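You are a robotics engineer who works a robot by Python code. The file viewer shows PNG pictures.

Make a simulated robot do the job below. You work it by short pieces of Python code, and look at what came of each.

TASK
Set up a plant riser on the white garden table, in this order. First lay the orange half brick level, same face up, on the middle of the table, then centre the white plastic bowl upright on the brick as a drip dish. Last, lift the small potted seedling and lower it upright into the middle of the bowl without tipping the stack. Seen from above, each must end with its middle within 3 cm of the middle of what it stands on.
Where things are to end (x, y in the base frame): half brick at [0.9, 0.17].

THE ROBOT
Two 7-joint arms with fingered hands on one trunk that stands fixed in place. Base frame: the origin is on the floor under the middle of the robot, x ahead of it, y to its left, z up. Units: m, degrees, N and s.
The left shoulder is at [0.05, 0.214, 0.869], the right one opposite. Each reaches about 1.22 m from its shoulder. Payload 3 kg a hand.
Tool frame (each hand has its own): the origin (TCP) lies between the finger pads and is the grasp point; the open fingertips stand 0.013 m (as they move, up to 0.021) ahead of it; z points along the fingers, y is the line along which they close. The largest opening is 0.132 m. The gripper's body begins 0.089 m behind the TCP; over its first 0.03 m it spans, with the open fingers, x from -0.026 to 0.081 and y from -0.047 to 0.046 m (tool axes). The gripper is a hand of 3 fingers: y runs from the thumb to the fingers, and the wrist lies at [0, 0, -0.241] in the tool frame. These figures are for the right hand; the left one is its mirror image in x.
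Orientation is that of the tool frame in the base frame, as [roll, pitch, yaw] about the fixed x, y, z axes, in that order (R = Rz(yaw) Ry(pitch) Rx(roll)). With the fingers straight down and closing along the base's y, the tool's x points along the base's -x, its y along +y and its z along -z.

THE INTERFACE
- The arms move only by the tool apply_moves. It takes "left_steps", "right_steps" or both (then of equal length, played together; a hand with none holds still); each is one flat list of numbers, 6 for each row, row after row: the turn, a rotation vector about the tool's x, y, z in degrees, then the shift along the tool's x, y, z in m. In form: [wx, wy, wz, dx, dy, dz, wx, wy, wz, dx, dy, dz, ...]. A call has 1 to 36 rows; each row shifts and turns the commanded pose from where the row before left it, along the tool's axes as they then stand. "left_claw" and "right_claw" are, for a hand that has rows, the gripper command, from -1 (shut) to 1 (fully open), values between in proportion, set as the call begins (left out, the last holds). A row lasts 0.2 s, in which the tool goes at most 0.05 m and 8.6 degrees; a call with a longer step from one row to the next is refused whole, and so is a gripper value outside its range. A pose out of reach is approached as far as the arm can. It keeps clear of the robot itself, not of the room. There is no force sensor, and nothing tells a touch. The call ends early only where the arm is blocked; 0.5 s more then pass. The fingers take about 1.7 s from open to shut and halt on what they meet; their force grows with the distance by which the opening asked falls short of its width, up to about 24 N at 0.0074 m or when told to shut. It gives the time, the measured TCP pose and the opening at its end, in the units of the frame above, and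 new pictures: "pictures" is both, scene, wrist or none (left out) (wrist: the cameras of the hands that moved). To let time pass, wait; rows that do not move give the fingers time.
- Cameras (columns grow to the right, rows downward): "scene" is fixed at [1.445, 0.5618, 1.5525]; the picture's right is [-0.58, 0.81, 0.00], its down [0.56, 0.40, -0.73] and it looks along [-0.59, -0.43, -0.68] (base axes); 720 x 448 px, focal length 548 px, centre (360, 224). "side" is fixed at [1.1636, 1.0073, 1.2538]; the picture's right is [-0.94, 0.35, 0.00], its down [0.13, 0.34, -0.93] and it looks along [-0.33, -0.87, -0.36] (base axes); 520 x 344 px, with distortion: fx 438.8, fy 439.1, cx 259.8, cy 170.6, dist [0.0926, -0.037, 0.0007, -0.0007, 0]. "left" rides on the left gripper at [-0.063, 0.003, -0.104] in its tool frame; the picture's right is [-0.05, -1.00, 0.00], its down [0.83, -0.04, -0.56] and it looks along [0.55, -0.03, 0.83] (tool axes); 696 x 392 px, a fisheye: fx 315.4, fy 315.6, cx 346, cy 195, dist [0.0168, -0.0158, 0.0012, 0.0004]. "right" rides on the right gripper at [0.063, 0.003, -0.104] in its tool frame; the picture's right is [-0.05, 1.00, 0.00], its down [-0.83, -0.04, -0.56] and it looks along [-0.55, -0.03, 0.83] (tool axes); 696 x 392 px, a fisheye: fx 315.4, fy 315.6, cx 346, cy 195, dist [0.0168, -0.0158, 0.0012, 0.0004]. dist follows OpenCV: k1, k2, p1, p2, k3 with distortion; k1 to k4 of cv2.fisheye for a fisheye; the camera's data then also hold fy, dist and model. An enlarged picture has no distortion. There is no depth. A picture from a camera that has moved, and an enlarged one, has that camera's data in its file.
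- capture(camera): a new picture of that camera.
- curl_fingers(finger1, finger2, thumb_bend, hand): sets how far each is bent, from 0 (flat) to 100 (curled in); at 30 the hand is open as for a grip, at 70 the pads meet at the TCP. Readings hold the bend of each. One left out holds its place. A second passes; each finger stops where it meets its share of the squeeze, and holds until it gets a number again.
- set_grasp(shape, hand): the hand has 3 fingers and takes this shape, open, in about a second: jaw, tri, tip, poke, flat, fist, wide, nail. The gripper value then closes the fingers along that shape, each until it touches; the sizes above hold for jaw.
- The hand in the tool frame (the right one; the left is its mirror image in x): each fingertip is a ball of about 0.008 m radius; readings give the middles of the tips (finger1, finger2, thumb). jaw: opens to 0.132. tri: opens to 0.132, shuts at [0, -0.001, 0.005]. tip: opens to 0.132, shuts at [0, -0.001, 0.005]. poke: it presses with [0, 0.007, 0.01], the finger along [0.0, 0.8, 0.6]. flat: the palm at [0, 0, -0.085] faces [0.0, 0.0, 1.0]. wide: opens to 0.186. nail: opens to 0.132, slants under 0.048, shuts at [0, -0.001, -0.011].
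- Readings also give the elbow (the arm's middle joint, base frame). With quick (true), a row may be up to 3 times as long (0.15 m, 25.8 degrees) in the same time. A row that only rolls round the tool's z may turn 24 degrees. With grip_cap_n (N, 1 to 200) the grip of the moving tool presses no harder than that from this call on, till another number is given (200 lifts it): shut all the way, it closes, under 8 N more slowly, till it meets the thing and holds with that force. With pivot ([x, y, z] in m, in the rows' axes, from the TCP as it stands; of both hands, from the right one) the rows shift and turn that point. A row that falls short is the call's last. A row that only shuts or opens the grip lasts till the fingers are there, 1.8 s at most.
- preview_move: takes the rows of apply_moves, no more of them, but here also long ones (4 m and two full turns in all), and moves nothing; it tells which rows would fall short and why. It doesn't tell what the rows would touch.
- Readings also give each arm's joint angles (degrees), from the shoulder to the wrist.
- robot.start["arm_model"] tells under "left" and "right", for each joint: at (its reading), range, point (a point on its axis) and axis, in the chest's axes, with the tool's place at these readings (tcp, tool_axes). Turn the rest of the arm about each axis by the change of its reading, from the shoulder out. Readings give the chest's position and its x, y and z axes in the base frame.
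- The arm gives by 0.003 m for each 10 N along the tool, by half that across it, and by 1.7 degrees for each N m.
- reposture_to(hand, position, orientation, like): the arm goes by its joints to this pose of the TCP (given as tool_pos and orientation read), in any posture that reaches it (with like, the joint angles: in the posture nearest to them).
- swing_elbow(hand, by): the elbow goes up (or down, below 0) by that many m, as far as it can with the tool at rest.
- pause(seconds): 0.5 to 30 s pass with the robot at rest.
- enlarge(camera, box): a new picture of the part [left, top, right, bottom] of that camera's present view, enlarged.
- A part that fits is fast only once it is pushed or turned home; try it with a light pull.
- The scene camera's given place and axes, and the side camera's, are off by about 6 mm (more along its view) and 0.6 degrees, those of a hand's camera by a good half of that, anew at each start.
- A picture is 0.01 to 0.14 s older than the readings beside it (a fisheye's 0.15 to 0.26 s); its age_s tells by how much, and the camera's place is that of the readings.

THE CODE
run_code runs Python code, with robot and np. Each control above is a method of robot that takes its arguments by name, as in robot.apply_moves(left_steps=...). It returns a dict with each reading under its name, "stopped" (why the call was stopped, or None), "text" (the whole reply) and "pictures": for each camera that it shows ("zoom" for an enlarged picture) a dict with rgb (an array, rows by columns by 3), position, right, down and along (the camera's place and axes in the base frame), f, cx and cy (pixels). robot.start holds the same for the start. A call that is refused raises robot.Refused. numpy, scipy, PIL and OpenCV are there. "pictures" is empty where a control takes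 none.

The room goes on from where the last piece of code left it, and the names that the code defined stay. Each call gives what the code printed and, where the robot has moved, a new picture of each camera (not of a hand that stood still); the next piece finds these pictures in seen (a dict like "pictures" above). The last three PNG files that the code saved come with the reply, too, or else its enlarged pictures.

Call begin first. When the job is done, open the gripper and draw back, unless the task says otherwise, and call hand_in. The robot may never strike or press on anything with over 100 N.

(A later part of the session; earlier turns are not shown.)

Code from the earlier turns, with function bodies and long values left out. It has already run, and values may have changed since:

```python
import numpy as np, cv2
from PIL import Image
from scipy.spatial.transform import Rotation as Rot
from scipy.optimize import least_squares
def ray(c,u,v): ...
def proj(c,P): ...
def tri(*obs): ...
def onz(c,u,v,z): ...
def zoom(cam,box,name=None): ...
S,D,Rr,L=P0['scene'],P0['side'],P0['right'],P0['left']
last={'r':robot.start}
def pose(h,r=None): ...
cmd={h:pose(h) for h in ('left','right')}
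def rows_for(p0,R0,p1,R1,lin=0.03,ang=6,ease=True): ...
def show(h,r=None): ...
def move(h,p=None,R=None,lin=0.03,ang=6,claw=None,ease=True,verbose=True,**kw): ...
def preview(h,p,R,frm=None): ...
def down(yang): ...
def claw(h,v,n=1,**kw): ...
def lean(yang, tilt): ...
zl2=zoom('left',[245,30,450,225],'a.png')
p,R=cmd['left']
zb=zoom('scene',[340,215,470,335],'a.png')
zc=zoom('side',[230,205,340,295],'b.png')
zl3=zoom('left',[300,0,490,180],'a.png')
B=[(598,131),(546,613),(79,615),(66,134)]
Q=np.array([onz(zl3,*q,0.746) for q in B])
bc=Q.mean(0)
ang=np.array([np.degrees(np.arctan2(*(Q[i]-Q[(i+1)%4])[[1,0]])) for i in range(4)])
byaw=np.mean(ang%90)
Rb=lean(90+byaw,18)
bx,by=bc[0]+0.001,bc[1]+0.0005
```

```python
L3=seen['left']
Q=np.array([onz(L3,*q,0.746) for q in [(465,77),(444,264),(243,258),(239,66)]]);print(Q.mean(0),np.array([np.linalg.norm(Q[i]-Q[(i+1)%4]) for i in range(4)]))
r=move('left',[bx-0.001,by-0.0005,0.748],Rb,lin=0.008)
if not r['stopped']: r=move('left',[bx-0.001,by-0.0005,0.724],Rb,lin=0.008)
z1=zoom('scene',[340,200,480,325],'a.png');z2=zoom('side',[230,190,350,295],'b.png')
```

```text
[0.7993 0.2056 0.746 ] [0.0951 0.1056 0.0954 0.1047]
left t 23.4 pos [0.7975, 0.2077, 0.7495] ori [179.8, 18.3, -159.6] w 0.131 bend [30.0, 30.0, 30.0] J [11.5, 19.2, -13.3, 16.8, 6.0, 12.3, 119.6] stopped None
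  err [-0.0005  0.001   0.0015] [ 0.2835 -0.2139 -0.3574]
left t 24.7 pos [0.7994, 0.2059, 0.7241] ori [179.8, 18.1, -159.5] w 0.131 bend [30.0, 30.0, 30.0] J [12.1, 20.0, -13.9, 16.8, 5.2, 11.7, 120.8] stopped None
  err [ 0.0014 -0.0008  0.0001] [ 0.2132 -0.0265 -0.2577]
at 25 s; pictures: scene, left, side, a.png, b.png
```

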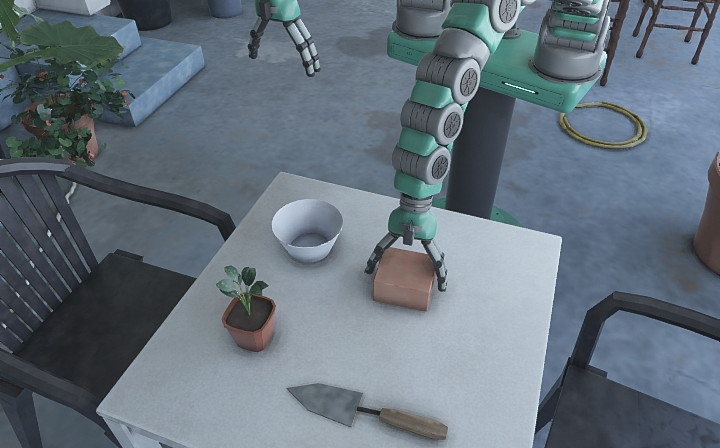

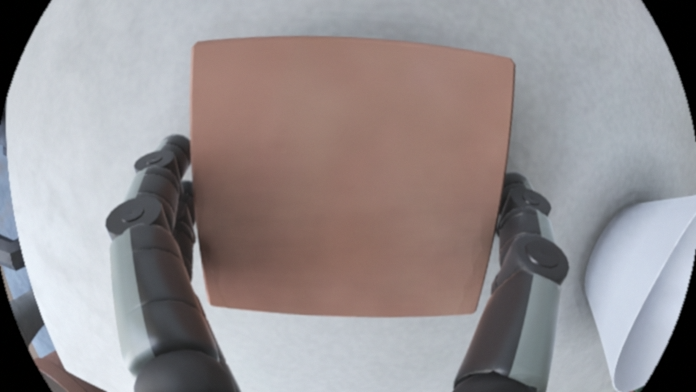

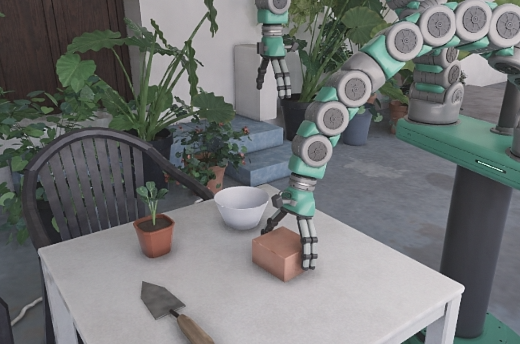

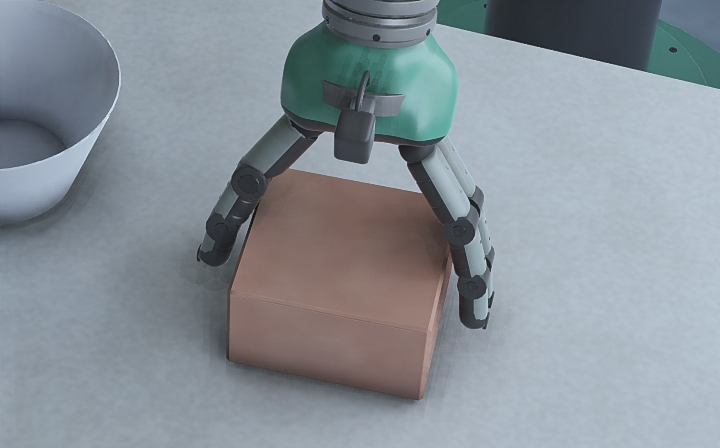

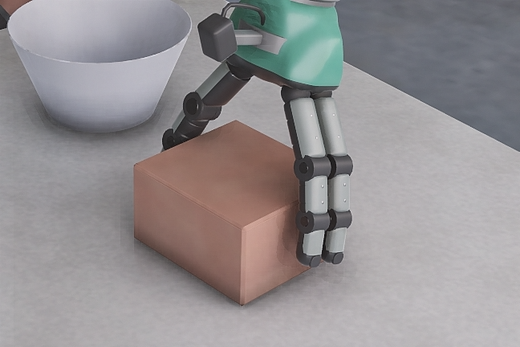

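```python
claw('left',-1,6)
Lg=robot.capture(camera='left')['pictures']['left'];Image.fromarray(Lg['rgb']).save('c.png')
pg=pose('left')
p,R=cmd['left']
r=move('left',p+[0,0,0.025],R,lin=0.006)
print(r['left_fingertips'])
z1=zoom('scene',[340,200,480,325],'a.png');z2=zoom('side',[230,190,350,295],'b.png')
```

```text
left t 27.1 pos [0.7995, 0.2059, 0.7239] ori [179.3, 18.3, -159.6] w 0.106 bend [38.0, 38.0, 38.0] J [12.4, 20.1, -14.3, 16.6, 4.7, 11.8, 121.6] stopped None
[[-0.0126, 0.0599, 0.006], [0.0118, 0.06, 0.006], [0.0003, -0.0608, 0.0041]]
left t 28.8 pos [0.798, 0.2086, 0.7492] ori [179.8, 18.3, -159.6] w 0.106 bend [38.0, 38.0, 38.0] J [11.4, 19.2, -13.2, 16.9, 6.1, 12.3, 119.4] stopped None
  err [-0.      0.0019  0.0002] [ 0.2835 -0.2139 -0.3574]
[[-0.0126, 0.0599, 0.006], [0.0118, 0.06, 0.006], [0.0003, -0.0608, 0.0041]]
at 29 s; pictures: scene, left, side, c.png, a.png, b.png
```

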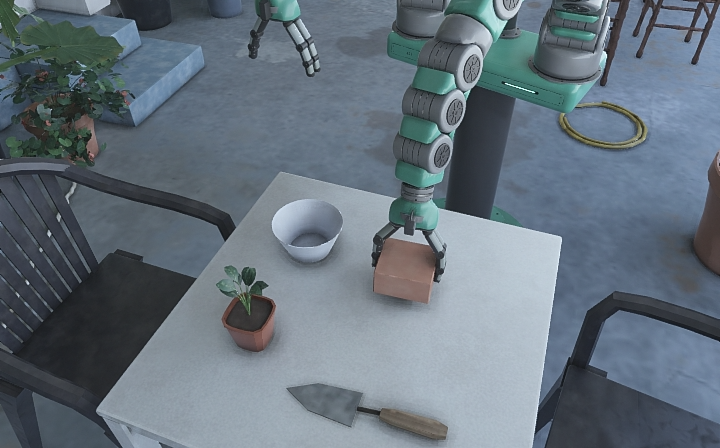

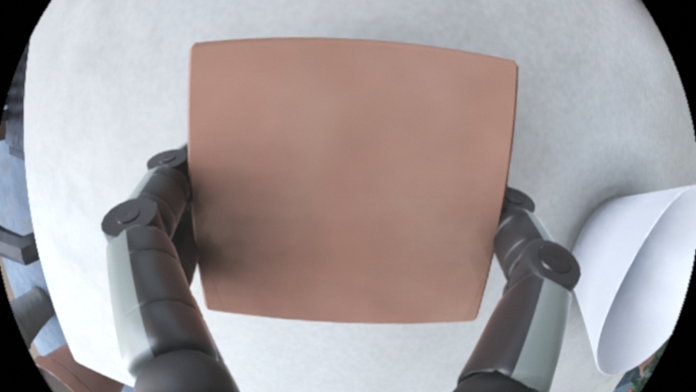

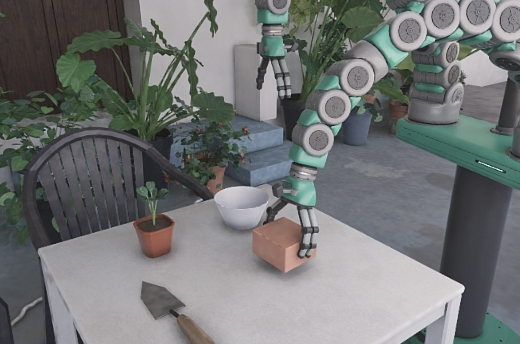

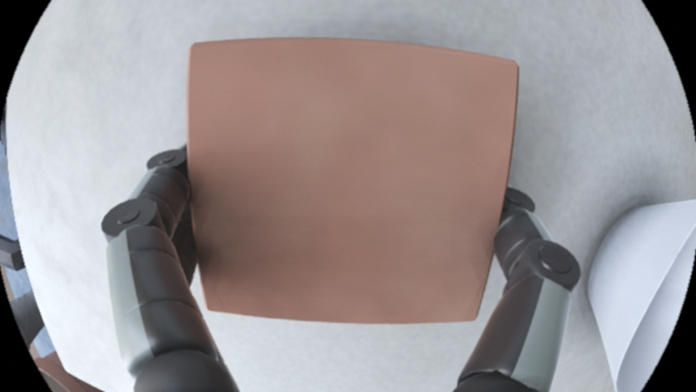

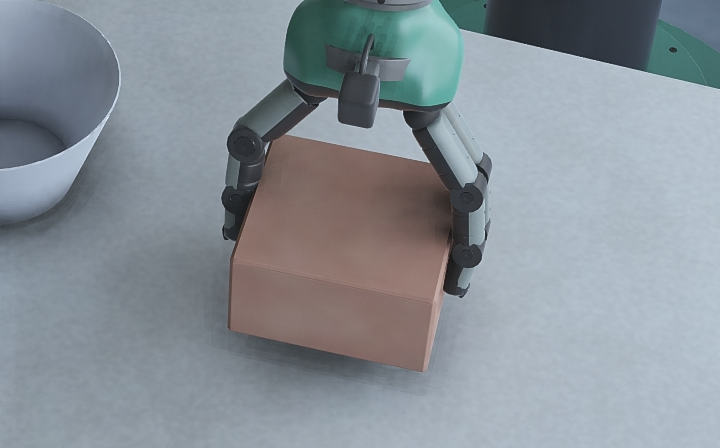

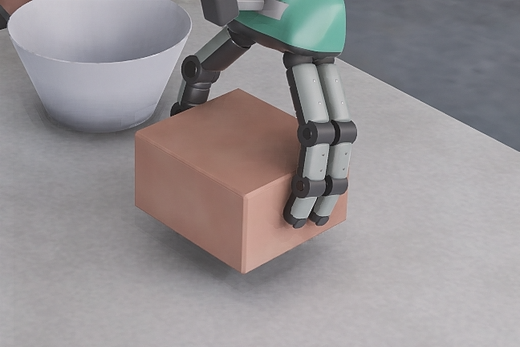

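```python
print(preview('left',[0.9,0.17,0.722],Rb))
move('left',[0.90,0.17,0.75],Rb,lin=0.015)
move('left',[0.90,0.17,0.733],Rb,lin=0.006)
z2=zoom('side',[170,195,310,310],'b.png')
```

```text
every row is in reach
left fingertips at the last pose, as now bent (base frame): [[0.891, 0.231, 0.721], [0.87, 0.223, 0.713], [0.923, 0.114, 0.719]]
left t 31.1 pos [0.8988, 0.1713, 0.7513] ori [179.7, 18.1, -159.5] w 0.1056 bend [38.0, 38.0, 38.0] J [12.3, 26.5, -12.8, 5.0, -6.3, 21.6, 125.9] stopped None
  err [-0.0012  0.0013  0.0013] [ 0.3022  0.0071 -0.2267]
left t 32.5 pos [0.8997, 0.1705, 0.7326] ori [179.8, 18.2, -159.5] w 0.1056 bend [38.0, 38.0, 38.0] J [12.1, 27.0, -12.6, 5.1, -7.1, 21.0, 126.3] stopped None
  err [-0.0003  0.0005 -0.0004] [ 0.2484 -0.1201 -0.2575]
at 32 s; pictures: scene, left, side, b.png
```

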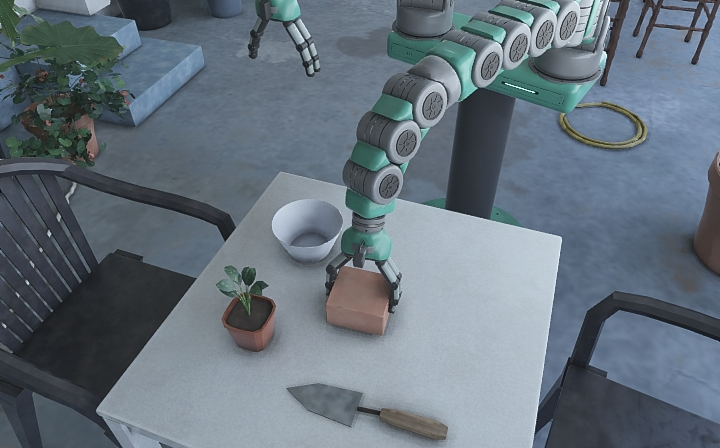

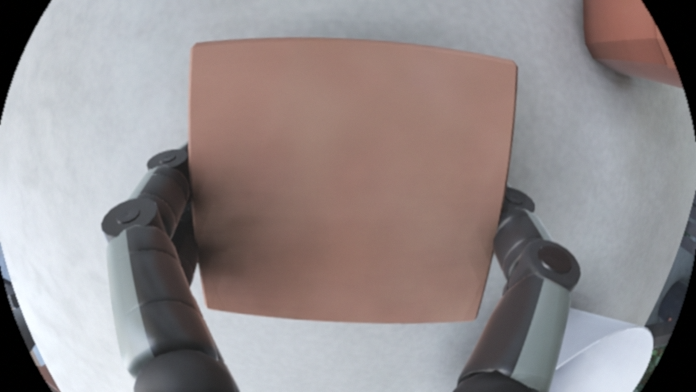

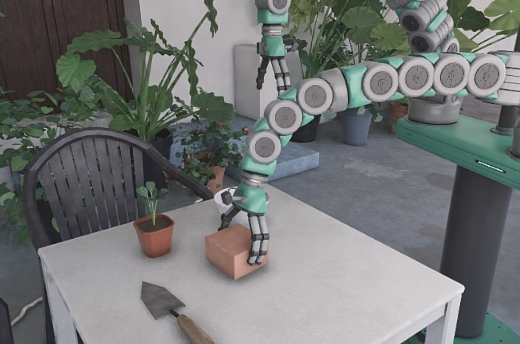

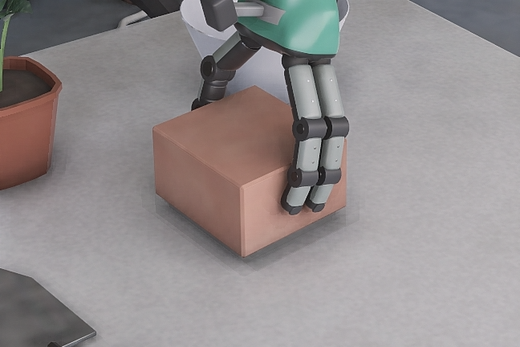

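```python
r=move('left',[0.90,0.17,0.7228],Rb,lin=0.003)
z2=zoom('side',[170,195,310,310],'b.png')
claw('left',1,5)
move('left',[0.898,0.17,0.78],Rb,lin=0.012)
move('left',[0.885,0.165,0.86],Rb,lin=0.02)
```

```text
left t 33.8 pos [0.9005, 0.1708, 0.7247] ori [179.7, 18.3, -159.6] w 0.1056 bend [38.0, 38.0, 38.0] J [11.8, 27.1, -12.6, 5.2, -7.7, 20.7, 126.7] stopped None
  err [0.0005 0.0008 0.0019] [ 0.3724 -0.1805 -0.3262]
left t 36.0 pos [0.8993, 0.1708, 0.7244] ori [179.8, 18.3, -159.5] w 0.1315 bend [30.0, 30.0, 30.0] J [11.8, 27.2, -12.5, 5.2, -7.6, 20.7, 126.6] stopped None
[[-0.0128, 0.0731, 0.0051], [0.0122, 0.0745, 0.0048], [-0.0002, -0.0754, 0.0041]]
left t 37.8 pos [0.8966, 0.1701, 0.7803] ori [179.9, 18.2, -159.5] w 0.1315 bend [30.0, 30.0, 30.0] J [11.4, 25.4, -12.2, 5.4, -5.0, 22.0, 125.1] stopped None
  err [-0.0014  0.0001  0.0003] [ 0.1595 -0.1536 -0.2886]
left t 39.6 pos [0.8835, 0.1647, 0.8615] ori [179.7, 18.3, -159.5] w 0.1315 bend [30.0, 30.0, 30.0] J [12.0, 22.8, -12.8, 5.6, -1.2, 24.0, 123.9] stopped None
  err [-0.0015 -0.0003  0.0015] [ 0.3726 -0.1801 -0.2262]
at 40 s; pictures: scene, left, side, b.png
```

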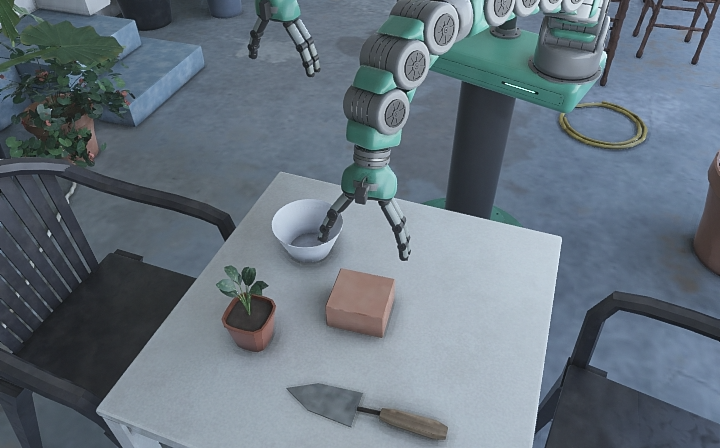

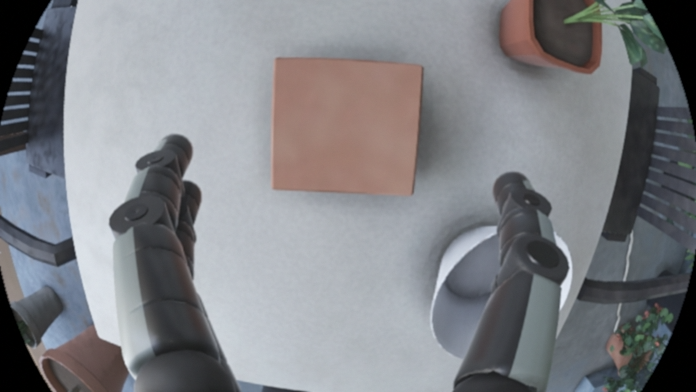

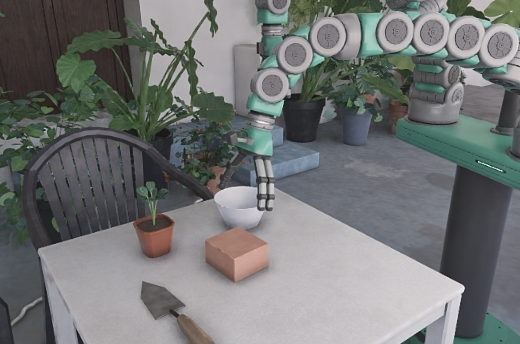

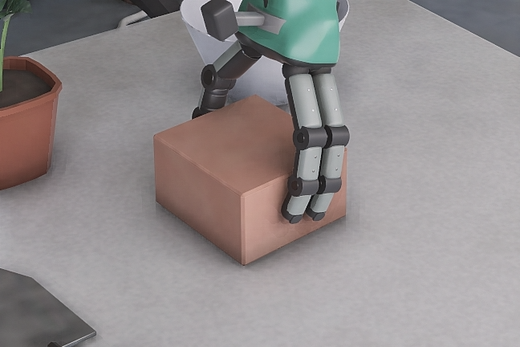

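```python
L4=seen['left']
Q=np.array([onz(L4,*q,0.746) for q in [(421,66),(412,193),(274,187),(277,59)]]);print(Q.mean(0),np.array([np.linalg.norm(Q[i]-Q[(i+1)%4]) for i in range(4)]))
brick=Q.mean(0)
print(preview('left',[0.81,-0.02,0.88],lean(80,18)))
move('left',[0.81,-0.02,0.88],lean(80,18),lin=0.025)
zl=zoom('left',[230,0,470,230],'a.png')
zs=zoom('scene',[255,185,360,275],'b.png');zd=zoom('side',[200,172,285,240],'c.png')
```

```text
[0.8989 0.1698 0.746 ] [0.0972 0.1069 0.0968 0.106 ]
every row is in reach
left fingertips at the last pose, as now bent (base frame): [[0.834, 0.051, 0.879], [0.812, 0.055, 0.871], [0.796, -0.094, 0.875]]
left t 42.2 pos [0.8079, -0.0196, 0.8804] ori [179.6, 18.2, 169.6] w 0.1315 bend [30.0, 30.0, 30.0] J [9.1, 18.7, -19.4, 9.6, 16.7, 20.7, 101.9] stopped None
  err [-0.0021  0.0004  0.0004] [ 0.3388 -0.2642 -0.2757]
at 42 s; pictures: scene, left, side, a.png, b.png, c.png
```

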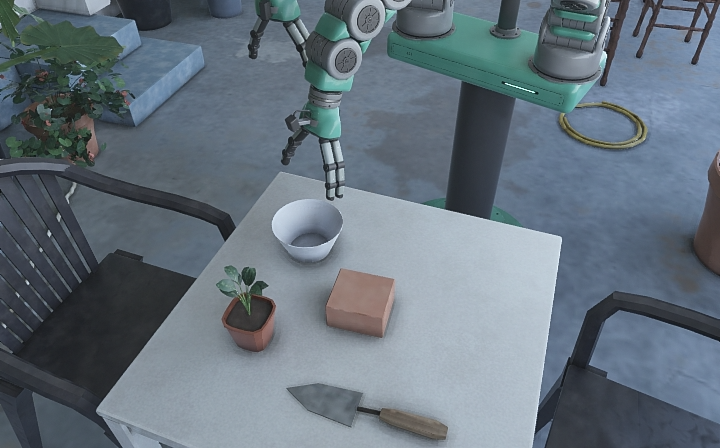

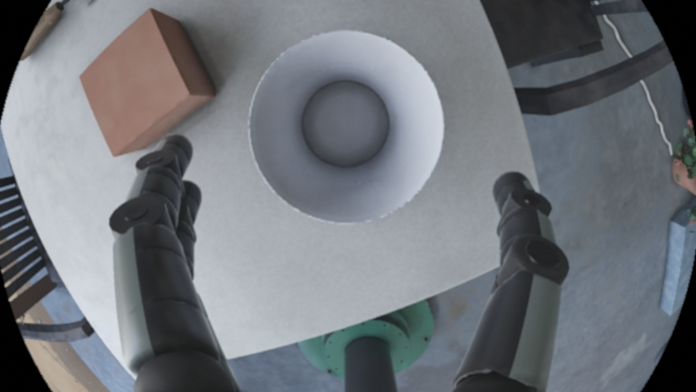

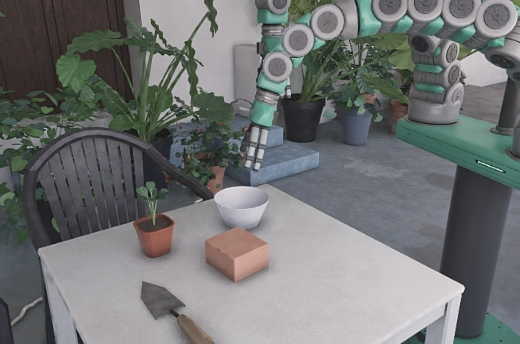

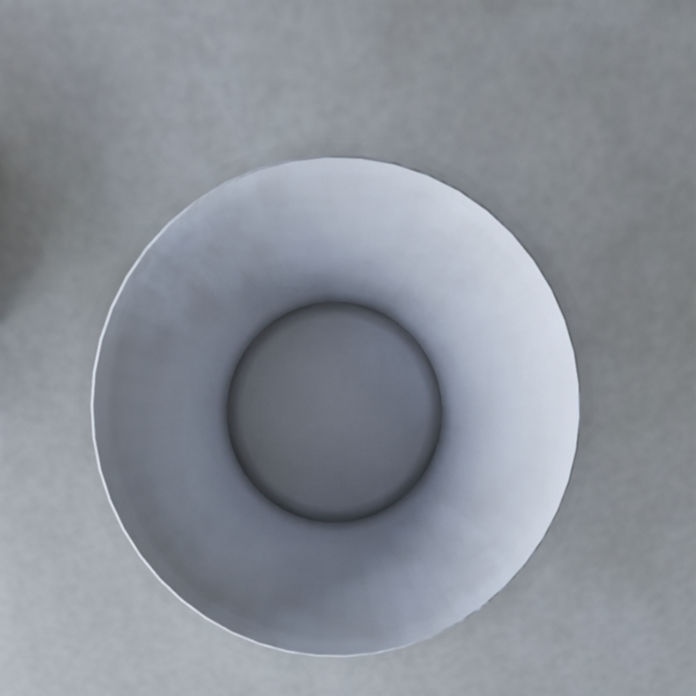

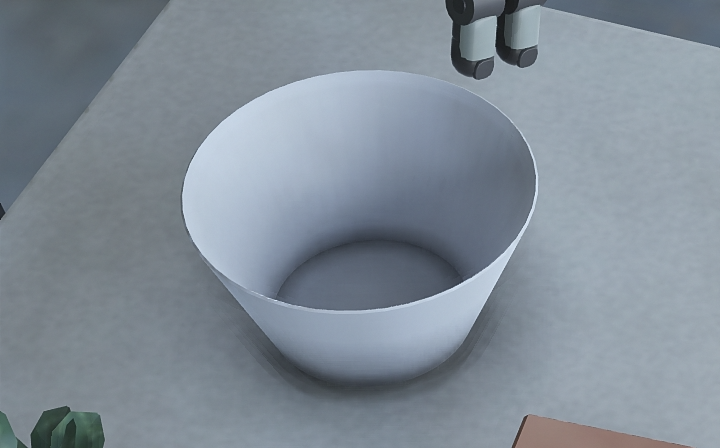

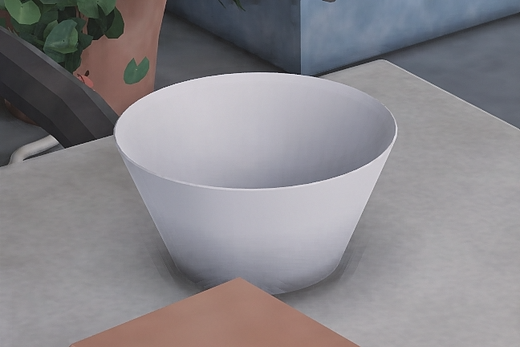

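```python
def fitc(c,pts,z):
    Q=np.array([onz(c,*q,z) for q in pts])[:,:2]
    s=least_squares(lambda v:np.linalg.norm(Q-v[:2],axis=1)-v[2],np.r_[Q.mean(0),0.05]);return s.x,np.abs(s.fun).max()
rl=[(335,157),(579,410),(335,656),(91,408),(160,233),(509,233),(508,582),(163,584)]
rs=[(181,200),(538,180),(372,70),(345,313),(250,100),(470,95),(470,281),(240,286)]
rd=[(114,131),(397,129),(255,72),(255,189),(170,176),(345,174),(170,86),(340,84)]
for z in (0.752,0.757,0.762,0.767):
    print(z,fitc(zl,rl,z),fitc(zs,rs,z),fitc(zd,rd,z))
print('floor',fitc(zl,[(335,301),(442,410),(335,522),(227,412)],0.69))
print('table corner', onz(zd,383,59,0.686), proj(zd,[0.6594,-0.2571,0.6854]))
```

```text
0.752 (array([ 0.8198, -0.0229,  0.0773]), np.float64(0.00018056442257836924)) (array([ 0.8128, -0.0314,  0.0763]), np.float64(0.0014413423442318496)) (array([ 0.8201, -0.0422,  0.0753]), np.float64(0.0016071468499367775))
0.757 (array([ 0.8201, -0.0229,  0.0757]), np.float64(0.0001768734081954576)) (array([ 0.8168, -0.0277,  0.0758]), np.float64(0.00143233958170505)) (array([ 0.8235, -0.0318,  0.0745]), np.float64(0.0015911330308989446))
0.762 (array([ 0.8204, -0.0228,  0.0741]), np.float64(0.00017318239374344846)) (array([ 0.8207, -0.024 ,  0.0753]), np.float64(0.0014233368189683904)) (array([ 0.8269, -0.0213,  0.0738]), np.float64(0.0015751192121907648))
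0.767 (array([ 0.8208, -0.0228,  0.0726]), np.float64(0.00016949137933283676)) (array([ 0.8247, -0.0203,  0.0748]), np.float64(0.0014143340560447692)) (array([ 0.8303, -0.0108,  0.073 ]), np.float64(0.0015591053931153231))
floor (array([ 0.8207, -0.0233,  0.0427]), np.float64(5.357650074985787e-05))
table corner [ 0.6629 -0.2529  0.686 ] [[385.5318  56.5989]]
at 42 s; pictures: none, as the robot has not moved
```

```python
def wallR(head,tilt):
    a=np.radians(head);t=np.radians(tilt);h=np.array([np.cos(a),np.sin(a),0]);up=np.array([0,0,1.])
    z=np.sin(t)*h-np.cos(t)*up;y=np.cos(t)*h+np.sin(t)*up
    return np.stack([np.cross(y,z),y,z],1),h
Rw,hw=wallR(-10,23)
bowl=np.array([0.8205,-0.023,0.76])
gw=np.array([*(bowl[:2]-0.065*hw[:2]),0.738])
print(gw)
print(preview('left',gw-0.09*Rw[:,2],Rw));print(preview('left',gw,Rw));print(preview('left',gw+[0.079,0.193,0.06],Rw))
move('left',gw-0.12*Rw[:,2]+[0.03,0.02,0.02],Rw,lin=0.02,claw=0.0)
move('left',gw-0.065*Rw[:,2],Rw,lin=0.015)
robot.pause(seconds=1)
```

```text
[ 0.7565 -0.0117  0.738 ]
every row is in reach
left fingertips at the last pose, as now bent (base frame): [[0.787, -0.029, 0.845], [0.791, -0.005, 0.845], [0.654, 0.008, 0.787]]
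every row is in reach
left fingertips at the last pose, as now bent (base frame): [[0.822, -0.035, 0.762], [0.826, -0.011, 0.762], [0.689, 0.002, 0.704]]
every row is in reach
left fingertips at the last pose, as now bent (base frame): [[0.902, 0.157, 0.823], [0.906, 0.181, 0.823], [0.769, 0.194, 0.765]]
left t 46.3 pos [0.7386, 0.017, 0.8683] ori [156.8, -0.4, 79.7] w 0.0652 bend [50.0, 50.0, 50.0] J [2.9, 12.6, -19.8, 20.1, 38.9, 12.2, -8.5] stopped None
  err [-0.0017  0.0006 -0.0002] [ 0.3585 -0.2674 -0.3007]
left t 48.2 pos [0.7289, -0.0058, 0.795] ori [156.7, -0.4, 79.7] w 0.0652 bend [50.0, 50.0, 50.0] J [-0.4, 14.7, -20.3, 21.0, 40.3, 9.2, -7.4] stopped None
  err [-0.0026  0.0015 -0.0028] [ 0.3409 -0.3658 -0.301 ]
at 49 s; pictures: scene, left, side
```

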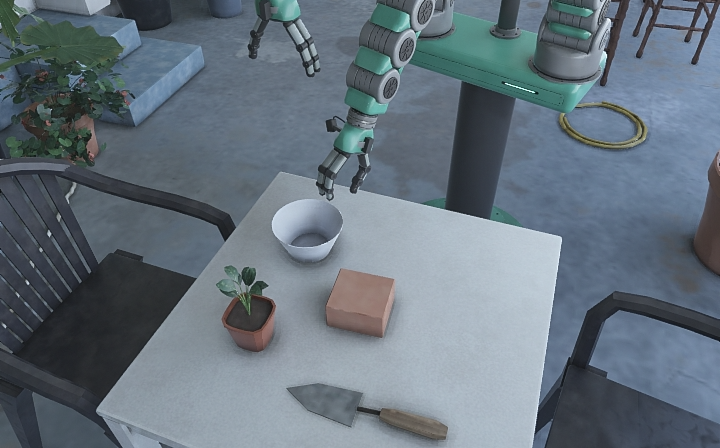

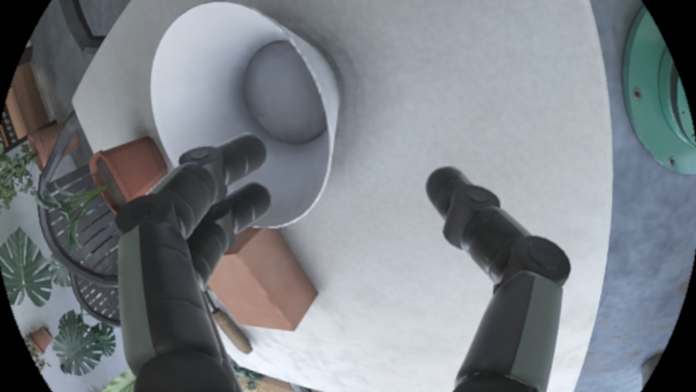

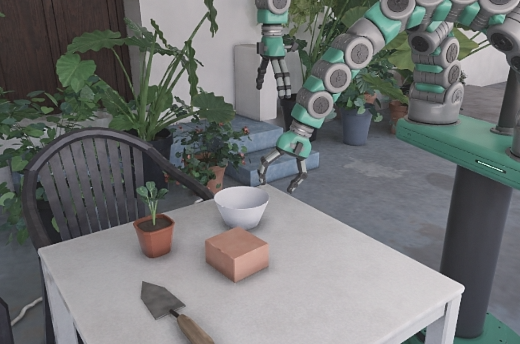

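```python
def circ(c,r,n=72):
    a=np.linspace(0,2*np.pi,n);return np.array(c)+r*np.stack([np.cos(a),np.sin(a),0*a],1)
def overlay(c,curves,name,s=1.5):
    im=cv2.resize(np.ascontiguousarray(c['rgb']),None,fx=s,fy=s,interpolation=cv2.INTER_CUBIC)
    for cv in curves:
        for q in proj(c,cv): cv2.circle(im,(int(round((q[0]+.5)*s-.5)),int(round((q[1]+.5)*s-.5))),1,(255,0,0),-1)
    Image.fromarray(im).save(name)
overlay(seen['left'],[circ(bowl,0.0748),circ([*bowl[:2],0.69],0.043)],'a.png')
move('left',gw-0.03*Rw[:,2],Rw,lin=0.008)
r=move('left',gw+[0.001,0,0],Rw,lin=0.008)
c=robot.capture(camera='left')['pictures']['left']
overlay(c,[circ(bowl,0.0748),circ([*bowl[:2],0.69],0.043)],'b.png')
zd=zoom('side',[200,150,320,245],'c.png')
```

```text
left t 51.1 pos [0.7446, -0.0105, 0.764] ori [156.7, -0.4, 79.7] w 0.0652 bend [50.0, 50.0, 50.0] J [2.4, 16.3, -21.8, 19.7, 37.9, 8.9, -3.8] stopped None
  err [-0.0003 -0.0008 -0.0016] [ 0.3409 -0.3658 -0.301 ]
left t 52.7 pos [0.7569, -0.0107, 0.7379] ori [156.7, -0.3, 79.7] w 0.0652 bend [50.0, 50.0, 50.0] J [5.4, 17.7, -23.3, 18.4, 33.9, 8.7, 0.8] stopped None
  err [-0.0006  0.001  -0.0001] [ 0.2424 -0.3482 -0.3008]
at 53 s; pictures: scene, left, side, a.png, b.png, c.png
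```

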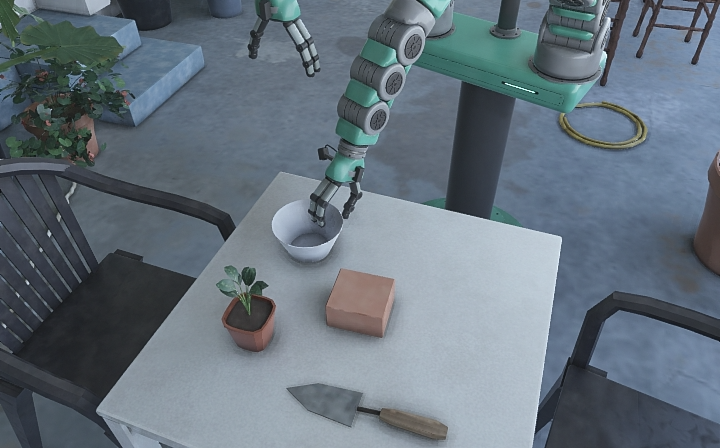

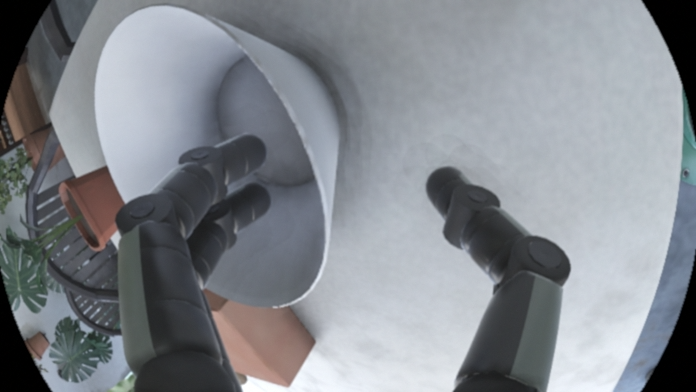

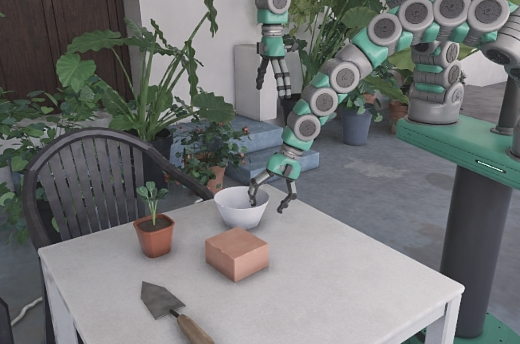

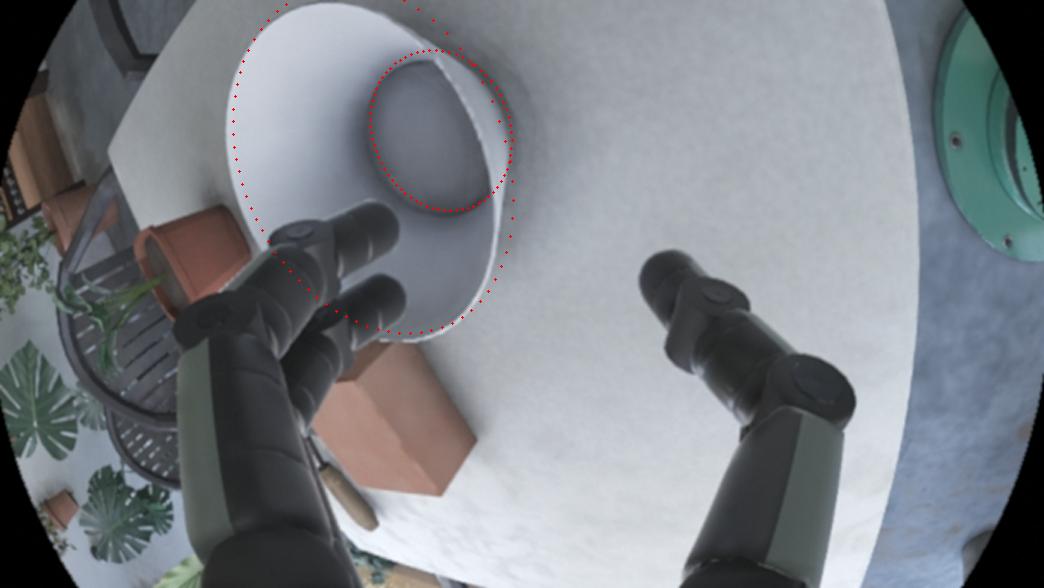

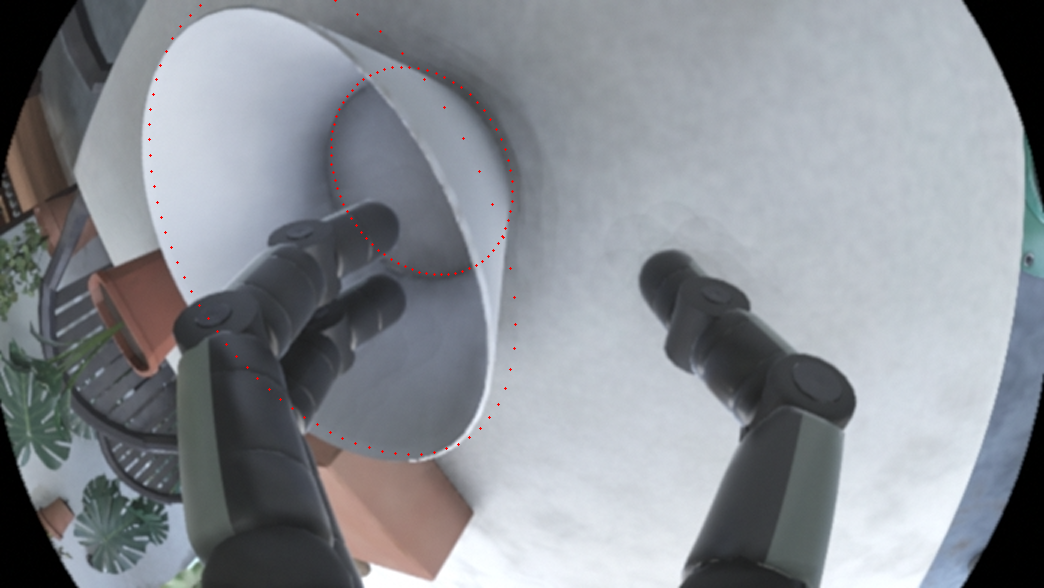

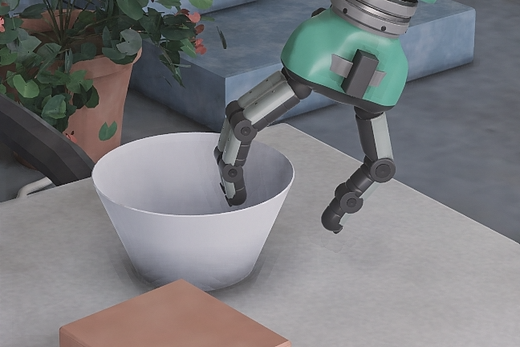

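```python
cB=c; cA=seen['left']
def us(pts,s=1.5): return [((u+.5)/s-.5,(v+.5)/s-.5) for u,v in pts]
rB=us([(143,140),(160,55),(205,14),(250,7),(320,28),(380,92),(430,160),(470,240),(493,330),(486,405),(455,449),(415,462),(160,237)])
rA=us([(226,135),(240,60),(275,17),(330,2),(390,22),(440,62),(478,125),(499,200),(492,275),(455,326),(405,343),(245,215)])
def adj(c,x):
    # x: rotvec (deg) and shift in camera axes
    M=np.stack([c['right'],c['down'],c['along']],1);M2=M@Rot.from_rotvec(np.radians(x[:3])).as_matrix()
    d=dict(c);d['right'],d['down'],d['along']=M2.T;d['position']=np.array(c['position'])+M@x[3:6];return d
zl0={'position': np.array([0.7576, 0.2158, 1.0015]), 'right': np.array([-0.9363, -0.3511,  0.0012]), 'down': np.array([-0.2913,  0.7786,  0.5558]), 'along': np.array([-0.1961,  0.52  , -0.8313]), 'f': 1091.7, 'cx': 308.9, 'cy': 799.8}
A0=[(104,123),(583,154),(502,633),(123,614)];B0=[(614,152),(565,610),(94,594),(79,125)]
B3=[(598,131),(546,613),(79,615),(66,134)];B3b=[(465,77),(444,264),(243,258),(239,66)]
def res(v):
    x=v[:6];zb_=v[6];cx,cy,cz,cr=v[7:11];o=[]
    for (c1,p1,c2,p2) in ((zl0,A0,zl2,B0),(zl3,B3,L3,B3b)):
        for a,b in zip(p1,p2): o+=list((onz(adj(c1,x),*a,zb_)-onz(adj(c2,x),*b,zb_))[:2]/0.001)
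    for cc,pts in ((zl,rl),(cA,rA),(cB,rB)):
        for q in pts:o.append((np.linalg.norm(onz(adj(cc,x),*q,cz)[:2]-[cx,cy])-cr)/0.001)
    o+=list(x[:3]/0.35)+list(x[3:]/0.003)+[(zb_-0.747)/0.002]
    return np.array(o)
s=least_squares(res,np.r_[np.zeros(6),0.746,0.8205,-0.023,0.76,0.0748],x_scale=[1,1,1]+[0.01]*8)
print(s.x,np.round(s.fun,1))
XL=s.x[:6]
p,R=pose('left');print(proj(adj(cB,XL),p+np.array(last['r']['left_fingertips'])@R.T)*1.5,proj(cB,p+np.array(last['r']['left_fingertips'])@R.T)*1.5)
```

```text
[ 0.6572  2.1755  0.953  -0.0143 -0.0064  0.0258  0.7273  0.8214 -0.0173
  0.76    0.0604] [  6.1   0.7   4.3  -0.3   2.3   1.4   6.    1.2   0.6  -2.1  -2.2  -2.8
  -4.3  -0.2  -1.3   1.    9.2   7.3   2.6   5.7   7.9   8.7   4.5   3.3
 -19.9  -4.9   3.8   9.4  11.8  12.5  11.1   8.1   2.   -7.6 -19.3 -36.6
  -6.    2.2   4.3   4.7   5.    2.7   1.8   0.9  -0.7  -3.1  -6.   -9.5
 -16.2   1.9   6.2   2.7  -4.8  -2.1   8.6  -9.9]
[[360.5543 241.3519]
 [382.2665 338.6313]
 [738.7533 300.1796]] [[356.3935 222.5191]
 [373.697  300.5648]
 [666.5904 274.5499]]
at 53 s; pictures: none, as the robot has not moved
```

```python
def res(v):
    x=v[:6];zb_=v[6];cx,cy,cz,cr=v[7:11];o=[]
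    for (c1,p1,c2,p2) in ((zl0,A0,zl2,B0),(zl3,B3,L3,B3b)):
        for a,b in zip(p1,p2): o+=list((onz(adj(c1,x),*a,zb_)-onz(adj(c2,x),*b,zb_))[:2]/0.001)
    for cc,pts in ((zl,rl),(cB,rB)):
        for q in pts:o.append((np.linalg.norm(onz(adj(cc,x),*q,cz)[:2]-[cx,cy])-cr)/0.001)
    o+=list(x[:3]/0.35)+list(x[3:]/0.003)+[(zb_-0.747)/0.002]
    return np.array(o)
s=least_squares(res,np.r_[np.zeros(6),0.746,0.8205,-0.023,0.76,0.0748],x_scale=[1,1,1]+[0.01]*8)
print(s.x,np.round(s.fun,1))
XL=s.x[:6]
for z in (0.75,0.755,0.76):print(z,fitc(cB,rB,z))
p,R=pose('left');print(proj(adj(cB,XL),p+np.array(last['r']['left_fingertips'])@R.T)*1.5)
zs2=zoom('scene',[255,185,360,275],'b.png')
```

```text
[-0.3488 -0.2891  0.3579  0.0017 -0.0027 -0.0036  0.7445  0.8222 -0.0232
  0.7638  0.0743] [ 0.3 -1.  -0.3  0.1  0.7 -0.4  1.2 -0.6 -1.3  0.8 -0.6  1.5  0.7 -0.1
 -0.9 -0.   0.4  0.9 -0.  -0.4 -0.1  0.5  0.5 -0.3 -0.6  1.1 -0.1 -0.4
  0.4 -1.4 -1.  -0.4  0.1  0.3  0.8  0.8 -1.3 -1.  -0.8  1.   0.6 -0.9
 -1.2 -1.2]
0.75 (array([ 0.8455, -0.0104,  0.0874]), np.float64(0.0022098136294127907))
0.755 (array([ 0.8371, -0.0139,  0.0821]), np.float64(0.002075560067550594))
0.76 (array([ 0.8287, -0.0173,  0.0768]), np.float64(0.0019413065054516843))
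[[356.7886 233.0202]
 [374.6095 307.7921]
 [659.509  281.0173]]
at 53 s; pictures: b.png
```

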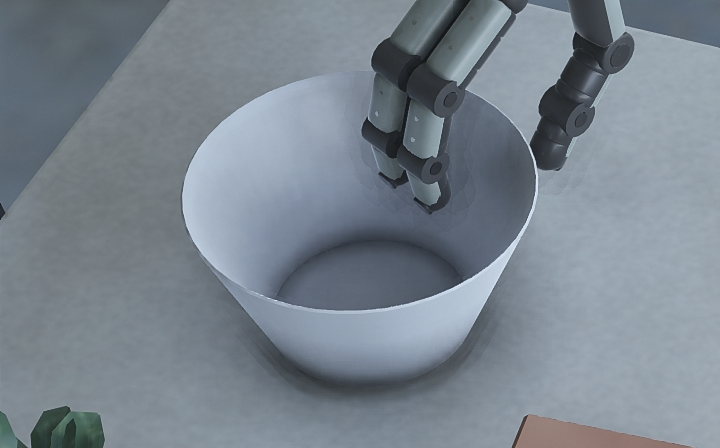

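```python
bowl=np.array([0.8222,-0.0232,0.764])
p,R=cmd['left']
move('left',p+0.0045*R[:,1]+[0,-0.001,0],R,lin=0.004)
claw('left',-0.68,6)
zd=zoom('side',[200,150,320,245],'c.png')
```

```text
left t 53.9 pos [0.7606, -0.012, 0.7388] ori [156.7, -0.4, 79.7] w 0.0652 bend [50.0, 50.0, 50.0] J [6.2, 17.9, -23.6, 17.9, 32.3, 9.1, 2.6] stopped None
  err [-0.001   0.0014 -0.001 ] [ 0.3409 -0.3658 -0.301 ]
left t 56.2 pos [0.7607, -0.0121, 0.739] ori [156.7, -0.4, 79.7] w 0.0211 bend [64.0, 64.0, 64.0] J [6.2, 17.9, -23.6, 17.9, 32.3, 9.1, 2.5] stopped None
[[-0.0117, 0.0195, 0.0054], [0.0112, 0.0188, 0.0051], [-0.0003, -0.0194, 0.0038]]
at 56 s; pictures: scene, left, side, c.png
```

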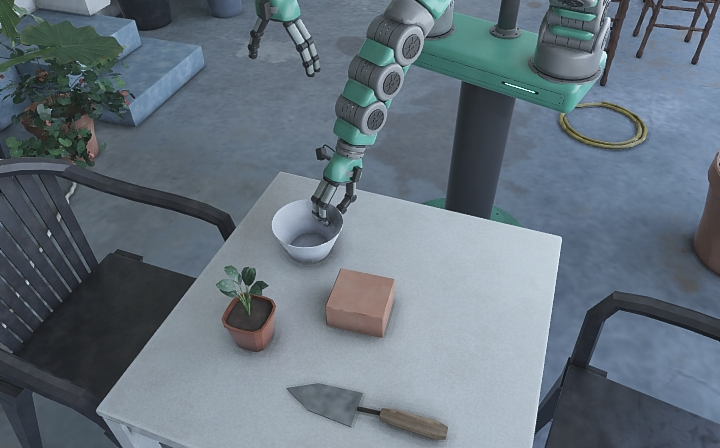

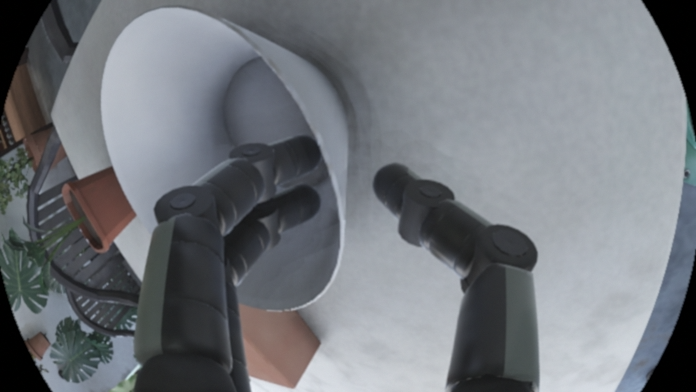

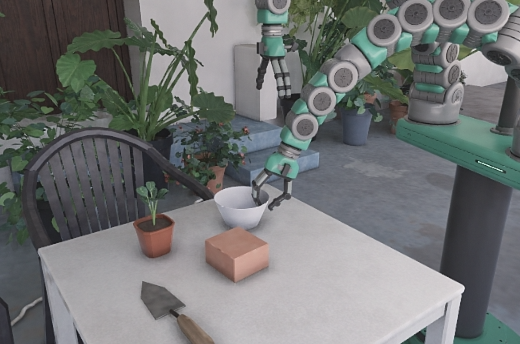

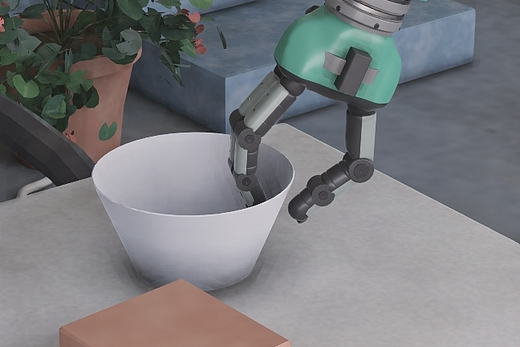

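```python
claw('left',-1,6,grip_cap_n=16)
cg=robot.capture(camera='left')['pictures']['left'];Image.fromarray(cg['rgb']).save('a.png')
p,R=cmd['left']
r=move('left',p+[0,0,0.025],R,lin=0.006)
print(r['left_fingertips'])
zd=zoom('side',[200,150,320,245],'c.png');zs=zoom('scene',[255,170,375,275],'b.png')
```

```text
left t 58.2 pos [0.7608, -0.0122, 0.739] ori [156.7, -0.3, 79.7] w 0.0009 bend [70.0, 70.0, 70.0] J [6.1, 17.9, -23.6, 17.9, 32.4, 9.1, 2.5] stopped None
[[-0.012, 0.0083, 0.0053], [0.0118, 0.0077, 0.0048], [0.0, -0.0085, 0.0033]]
left t 59.8 pos [0.7602, -0.0126, 0.763] ori [156.7, -0.3, 79.7] w 0.0009 bend [70.0, 70.0, 70.0] J [5.4, 17.0, -22.9, 18.0, 33.3, 9.9, 1.3] stopped None
  err [-0.0014  0.0008 -0.0018] [ 0.2424 -0.3482 -0.3008]
[[-0.012, 0.0083, 0.0053], [0.0118, 0.0077, 0.0048], [0.0, -0.0074, 0.0029]]
at 60 s; pictures: scene, left, side, a.png, c.png, b.png
```

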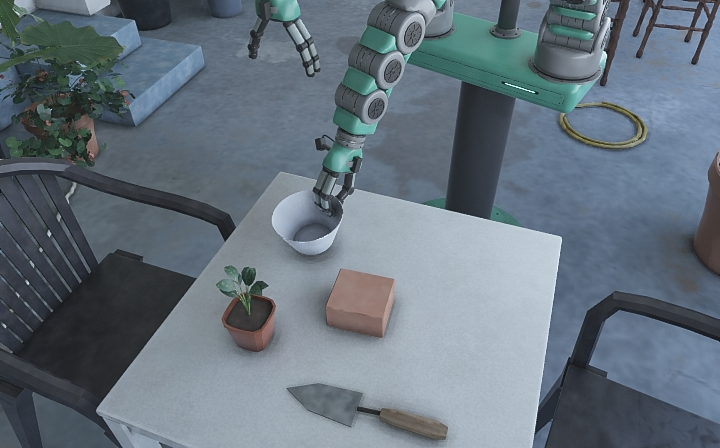

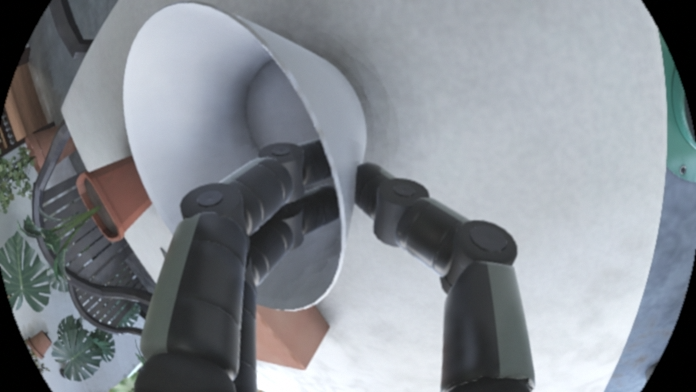

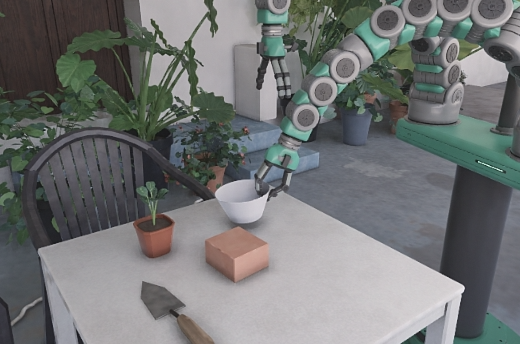

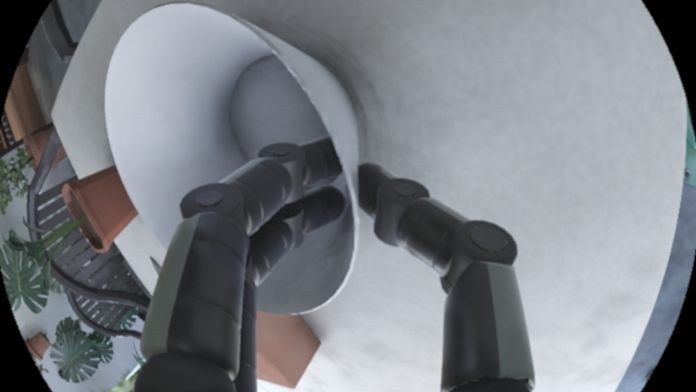

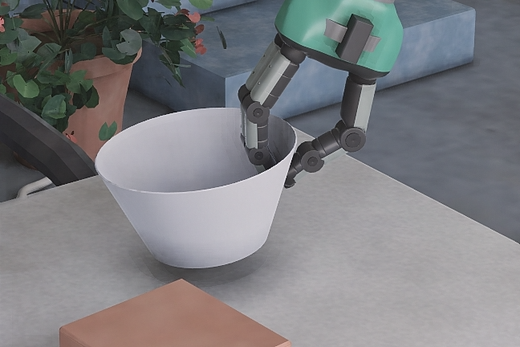

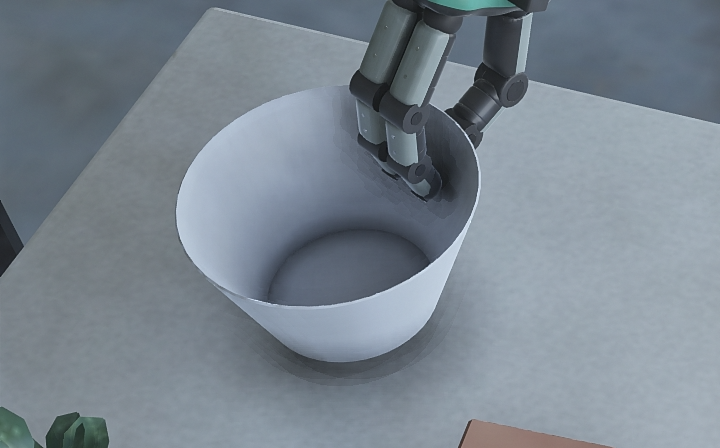

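```python
claw('left',-1,3,grip_cap_n=24)
p,R=cmd['left']
r=move('left',[p[0],p[1],0.845],R,lin=0.012)
r=move('left',[0.838,0.18,0.845],R,lin=0.015)
robot.pause(seconds=1)
ch=robot.capture(camera='left')['pictures']['left'];overlay(ch,[],'a.png')
u=proj(D,[0.9,0.17,0.80])[0];zd=zoom('side',[int(u[0]-60),int(u[1]-55),int(u[0]+60),int(u[1]+55)],'c.png')
u=proj(S,[0.9,0.17,0.80])[0];zs=zoom('scene',[int(u[0]-70),int(u[1]-65),int(u[0]+70),int(u[1]+65)],'b.png')
```

```text
left t 60.5 pos [0.7603, -0.0124, 0.7631] ori [156.7, -0.4, 79.7] w 0.0009 bend [70.0, 70.0, 70.0] J [5.4, 17.0, -22.9, 18.0, 33.2, 9.9, 1.3] stopped None
[[-0.012, 0.0083, 0.0053], [0.0118, 0.0077, 0.0048], [0.0, -0.0074, 0.0029]]
left t 62.6 pos [0.7608, -0.0119, 0.8452] ori [156.7, -0.4, 79.7] w 0.0009 bend [70.0, 70.0, 70.0] J [4.6, 14.7, -21.4, 17.6, 33.2, 12.8, 0.5] stopped None
  err [-0.0008  0.0015  0.0002] [ 0.3409 -0.3658 -0.301 ]
left t 66.1 pos [0.8377, 0.1805, 0.846] ori [156.7, -0.3, 79.7] w 0.0004 bend [70.0, 70.0, 70.0] J [18.2, 17.4, -15.6, 14.9, 26.6, 14.3, -15.5] stopped None
  err [-0.0003  0.0005  0.001 ] [ 0.2424 -0.3482 -0.3008]
at 67 s; pictures: scene, left, side, a.png, c.png, b.png
```

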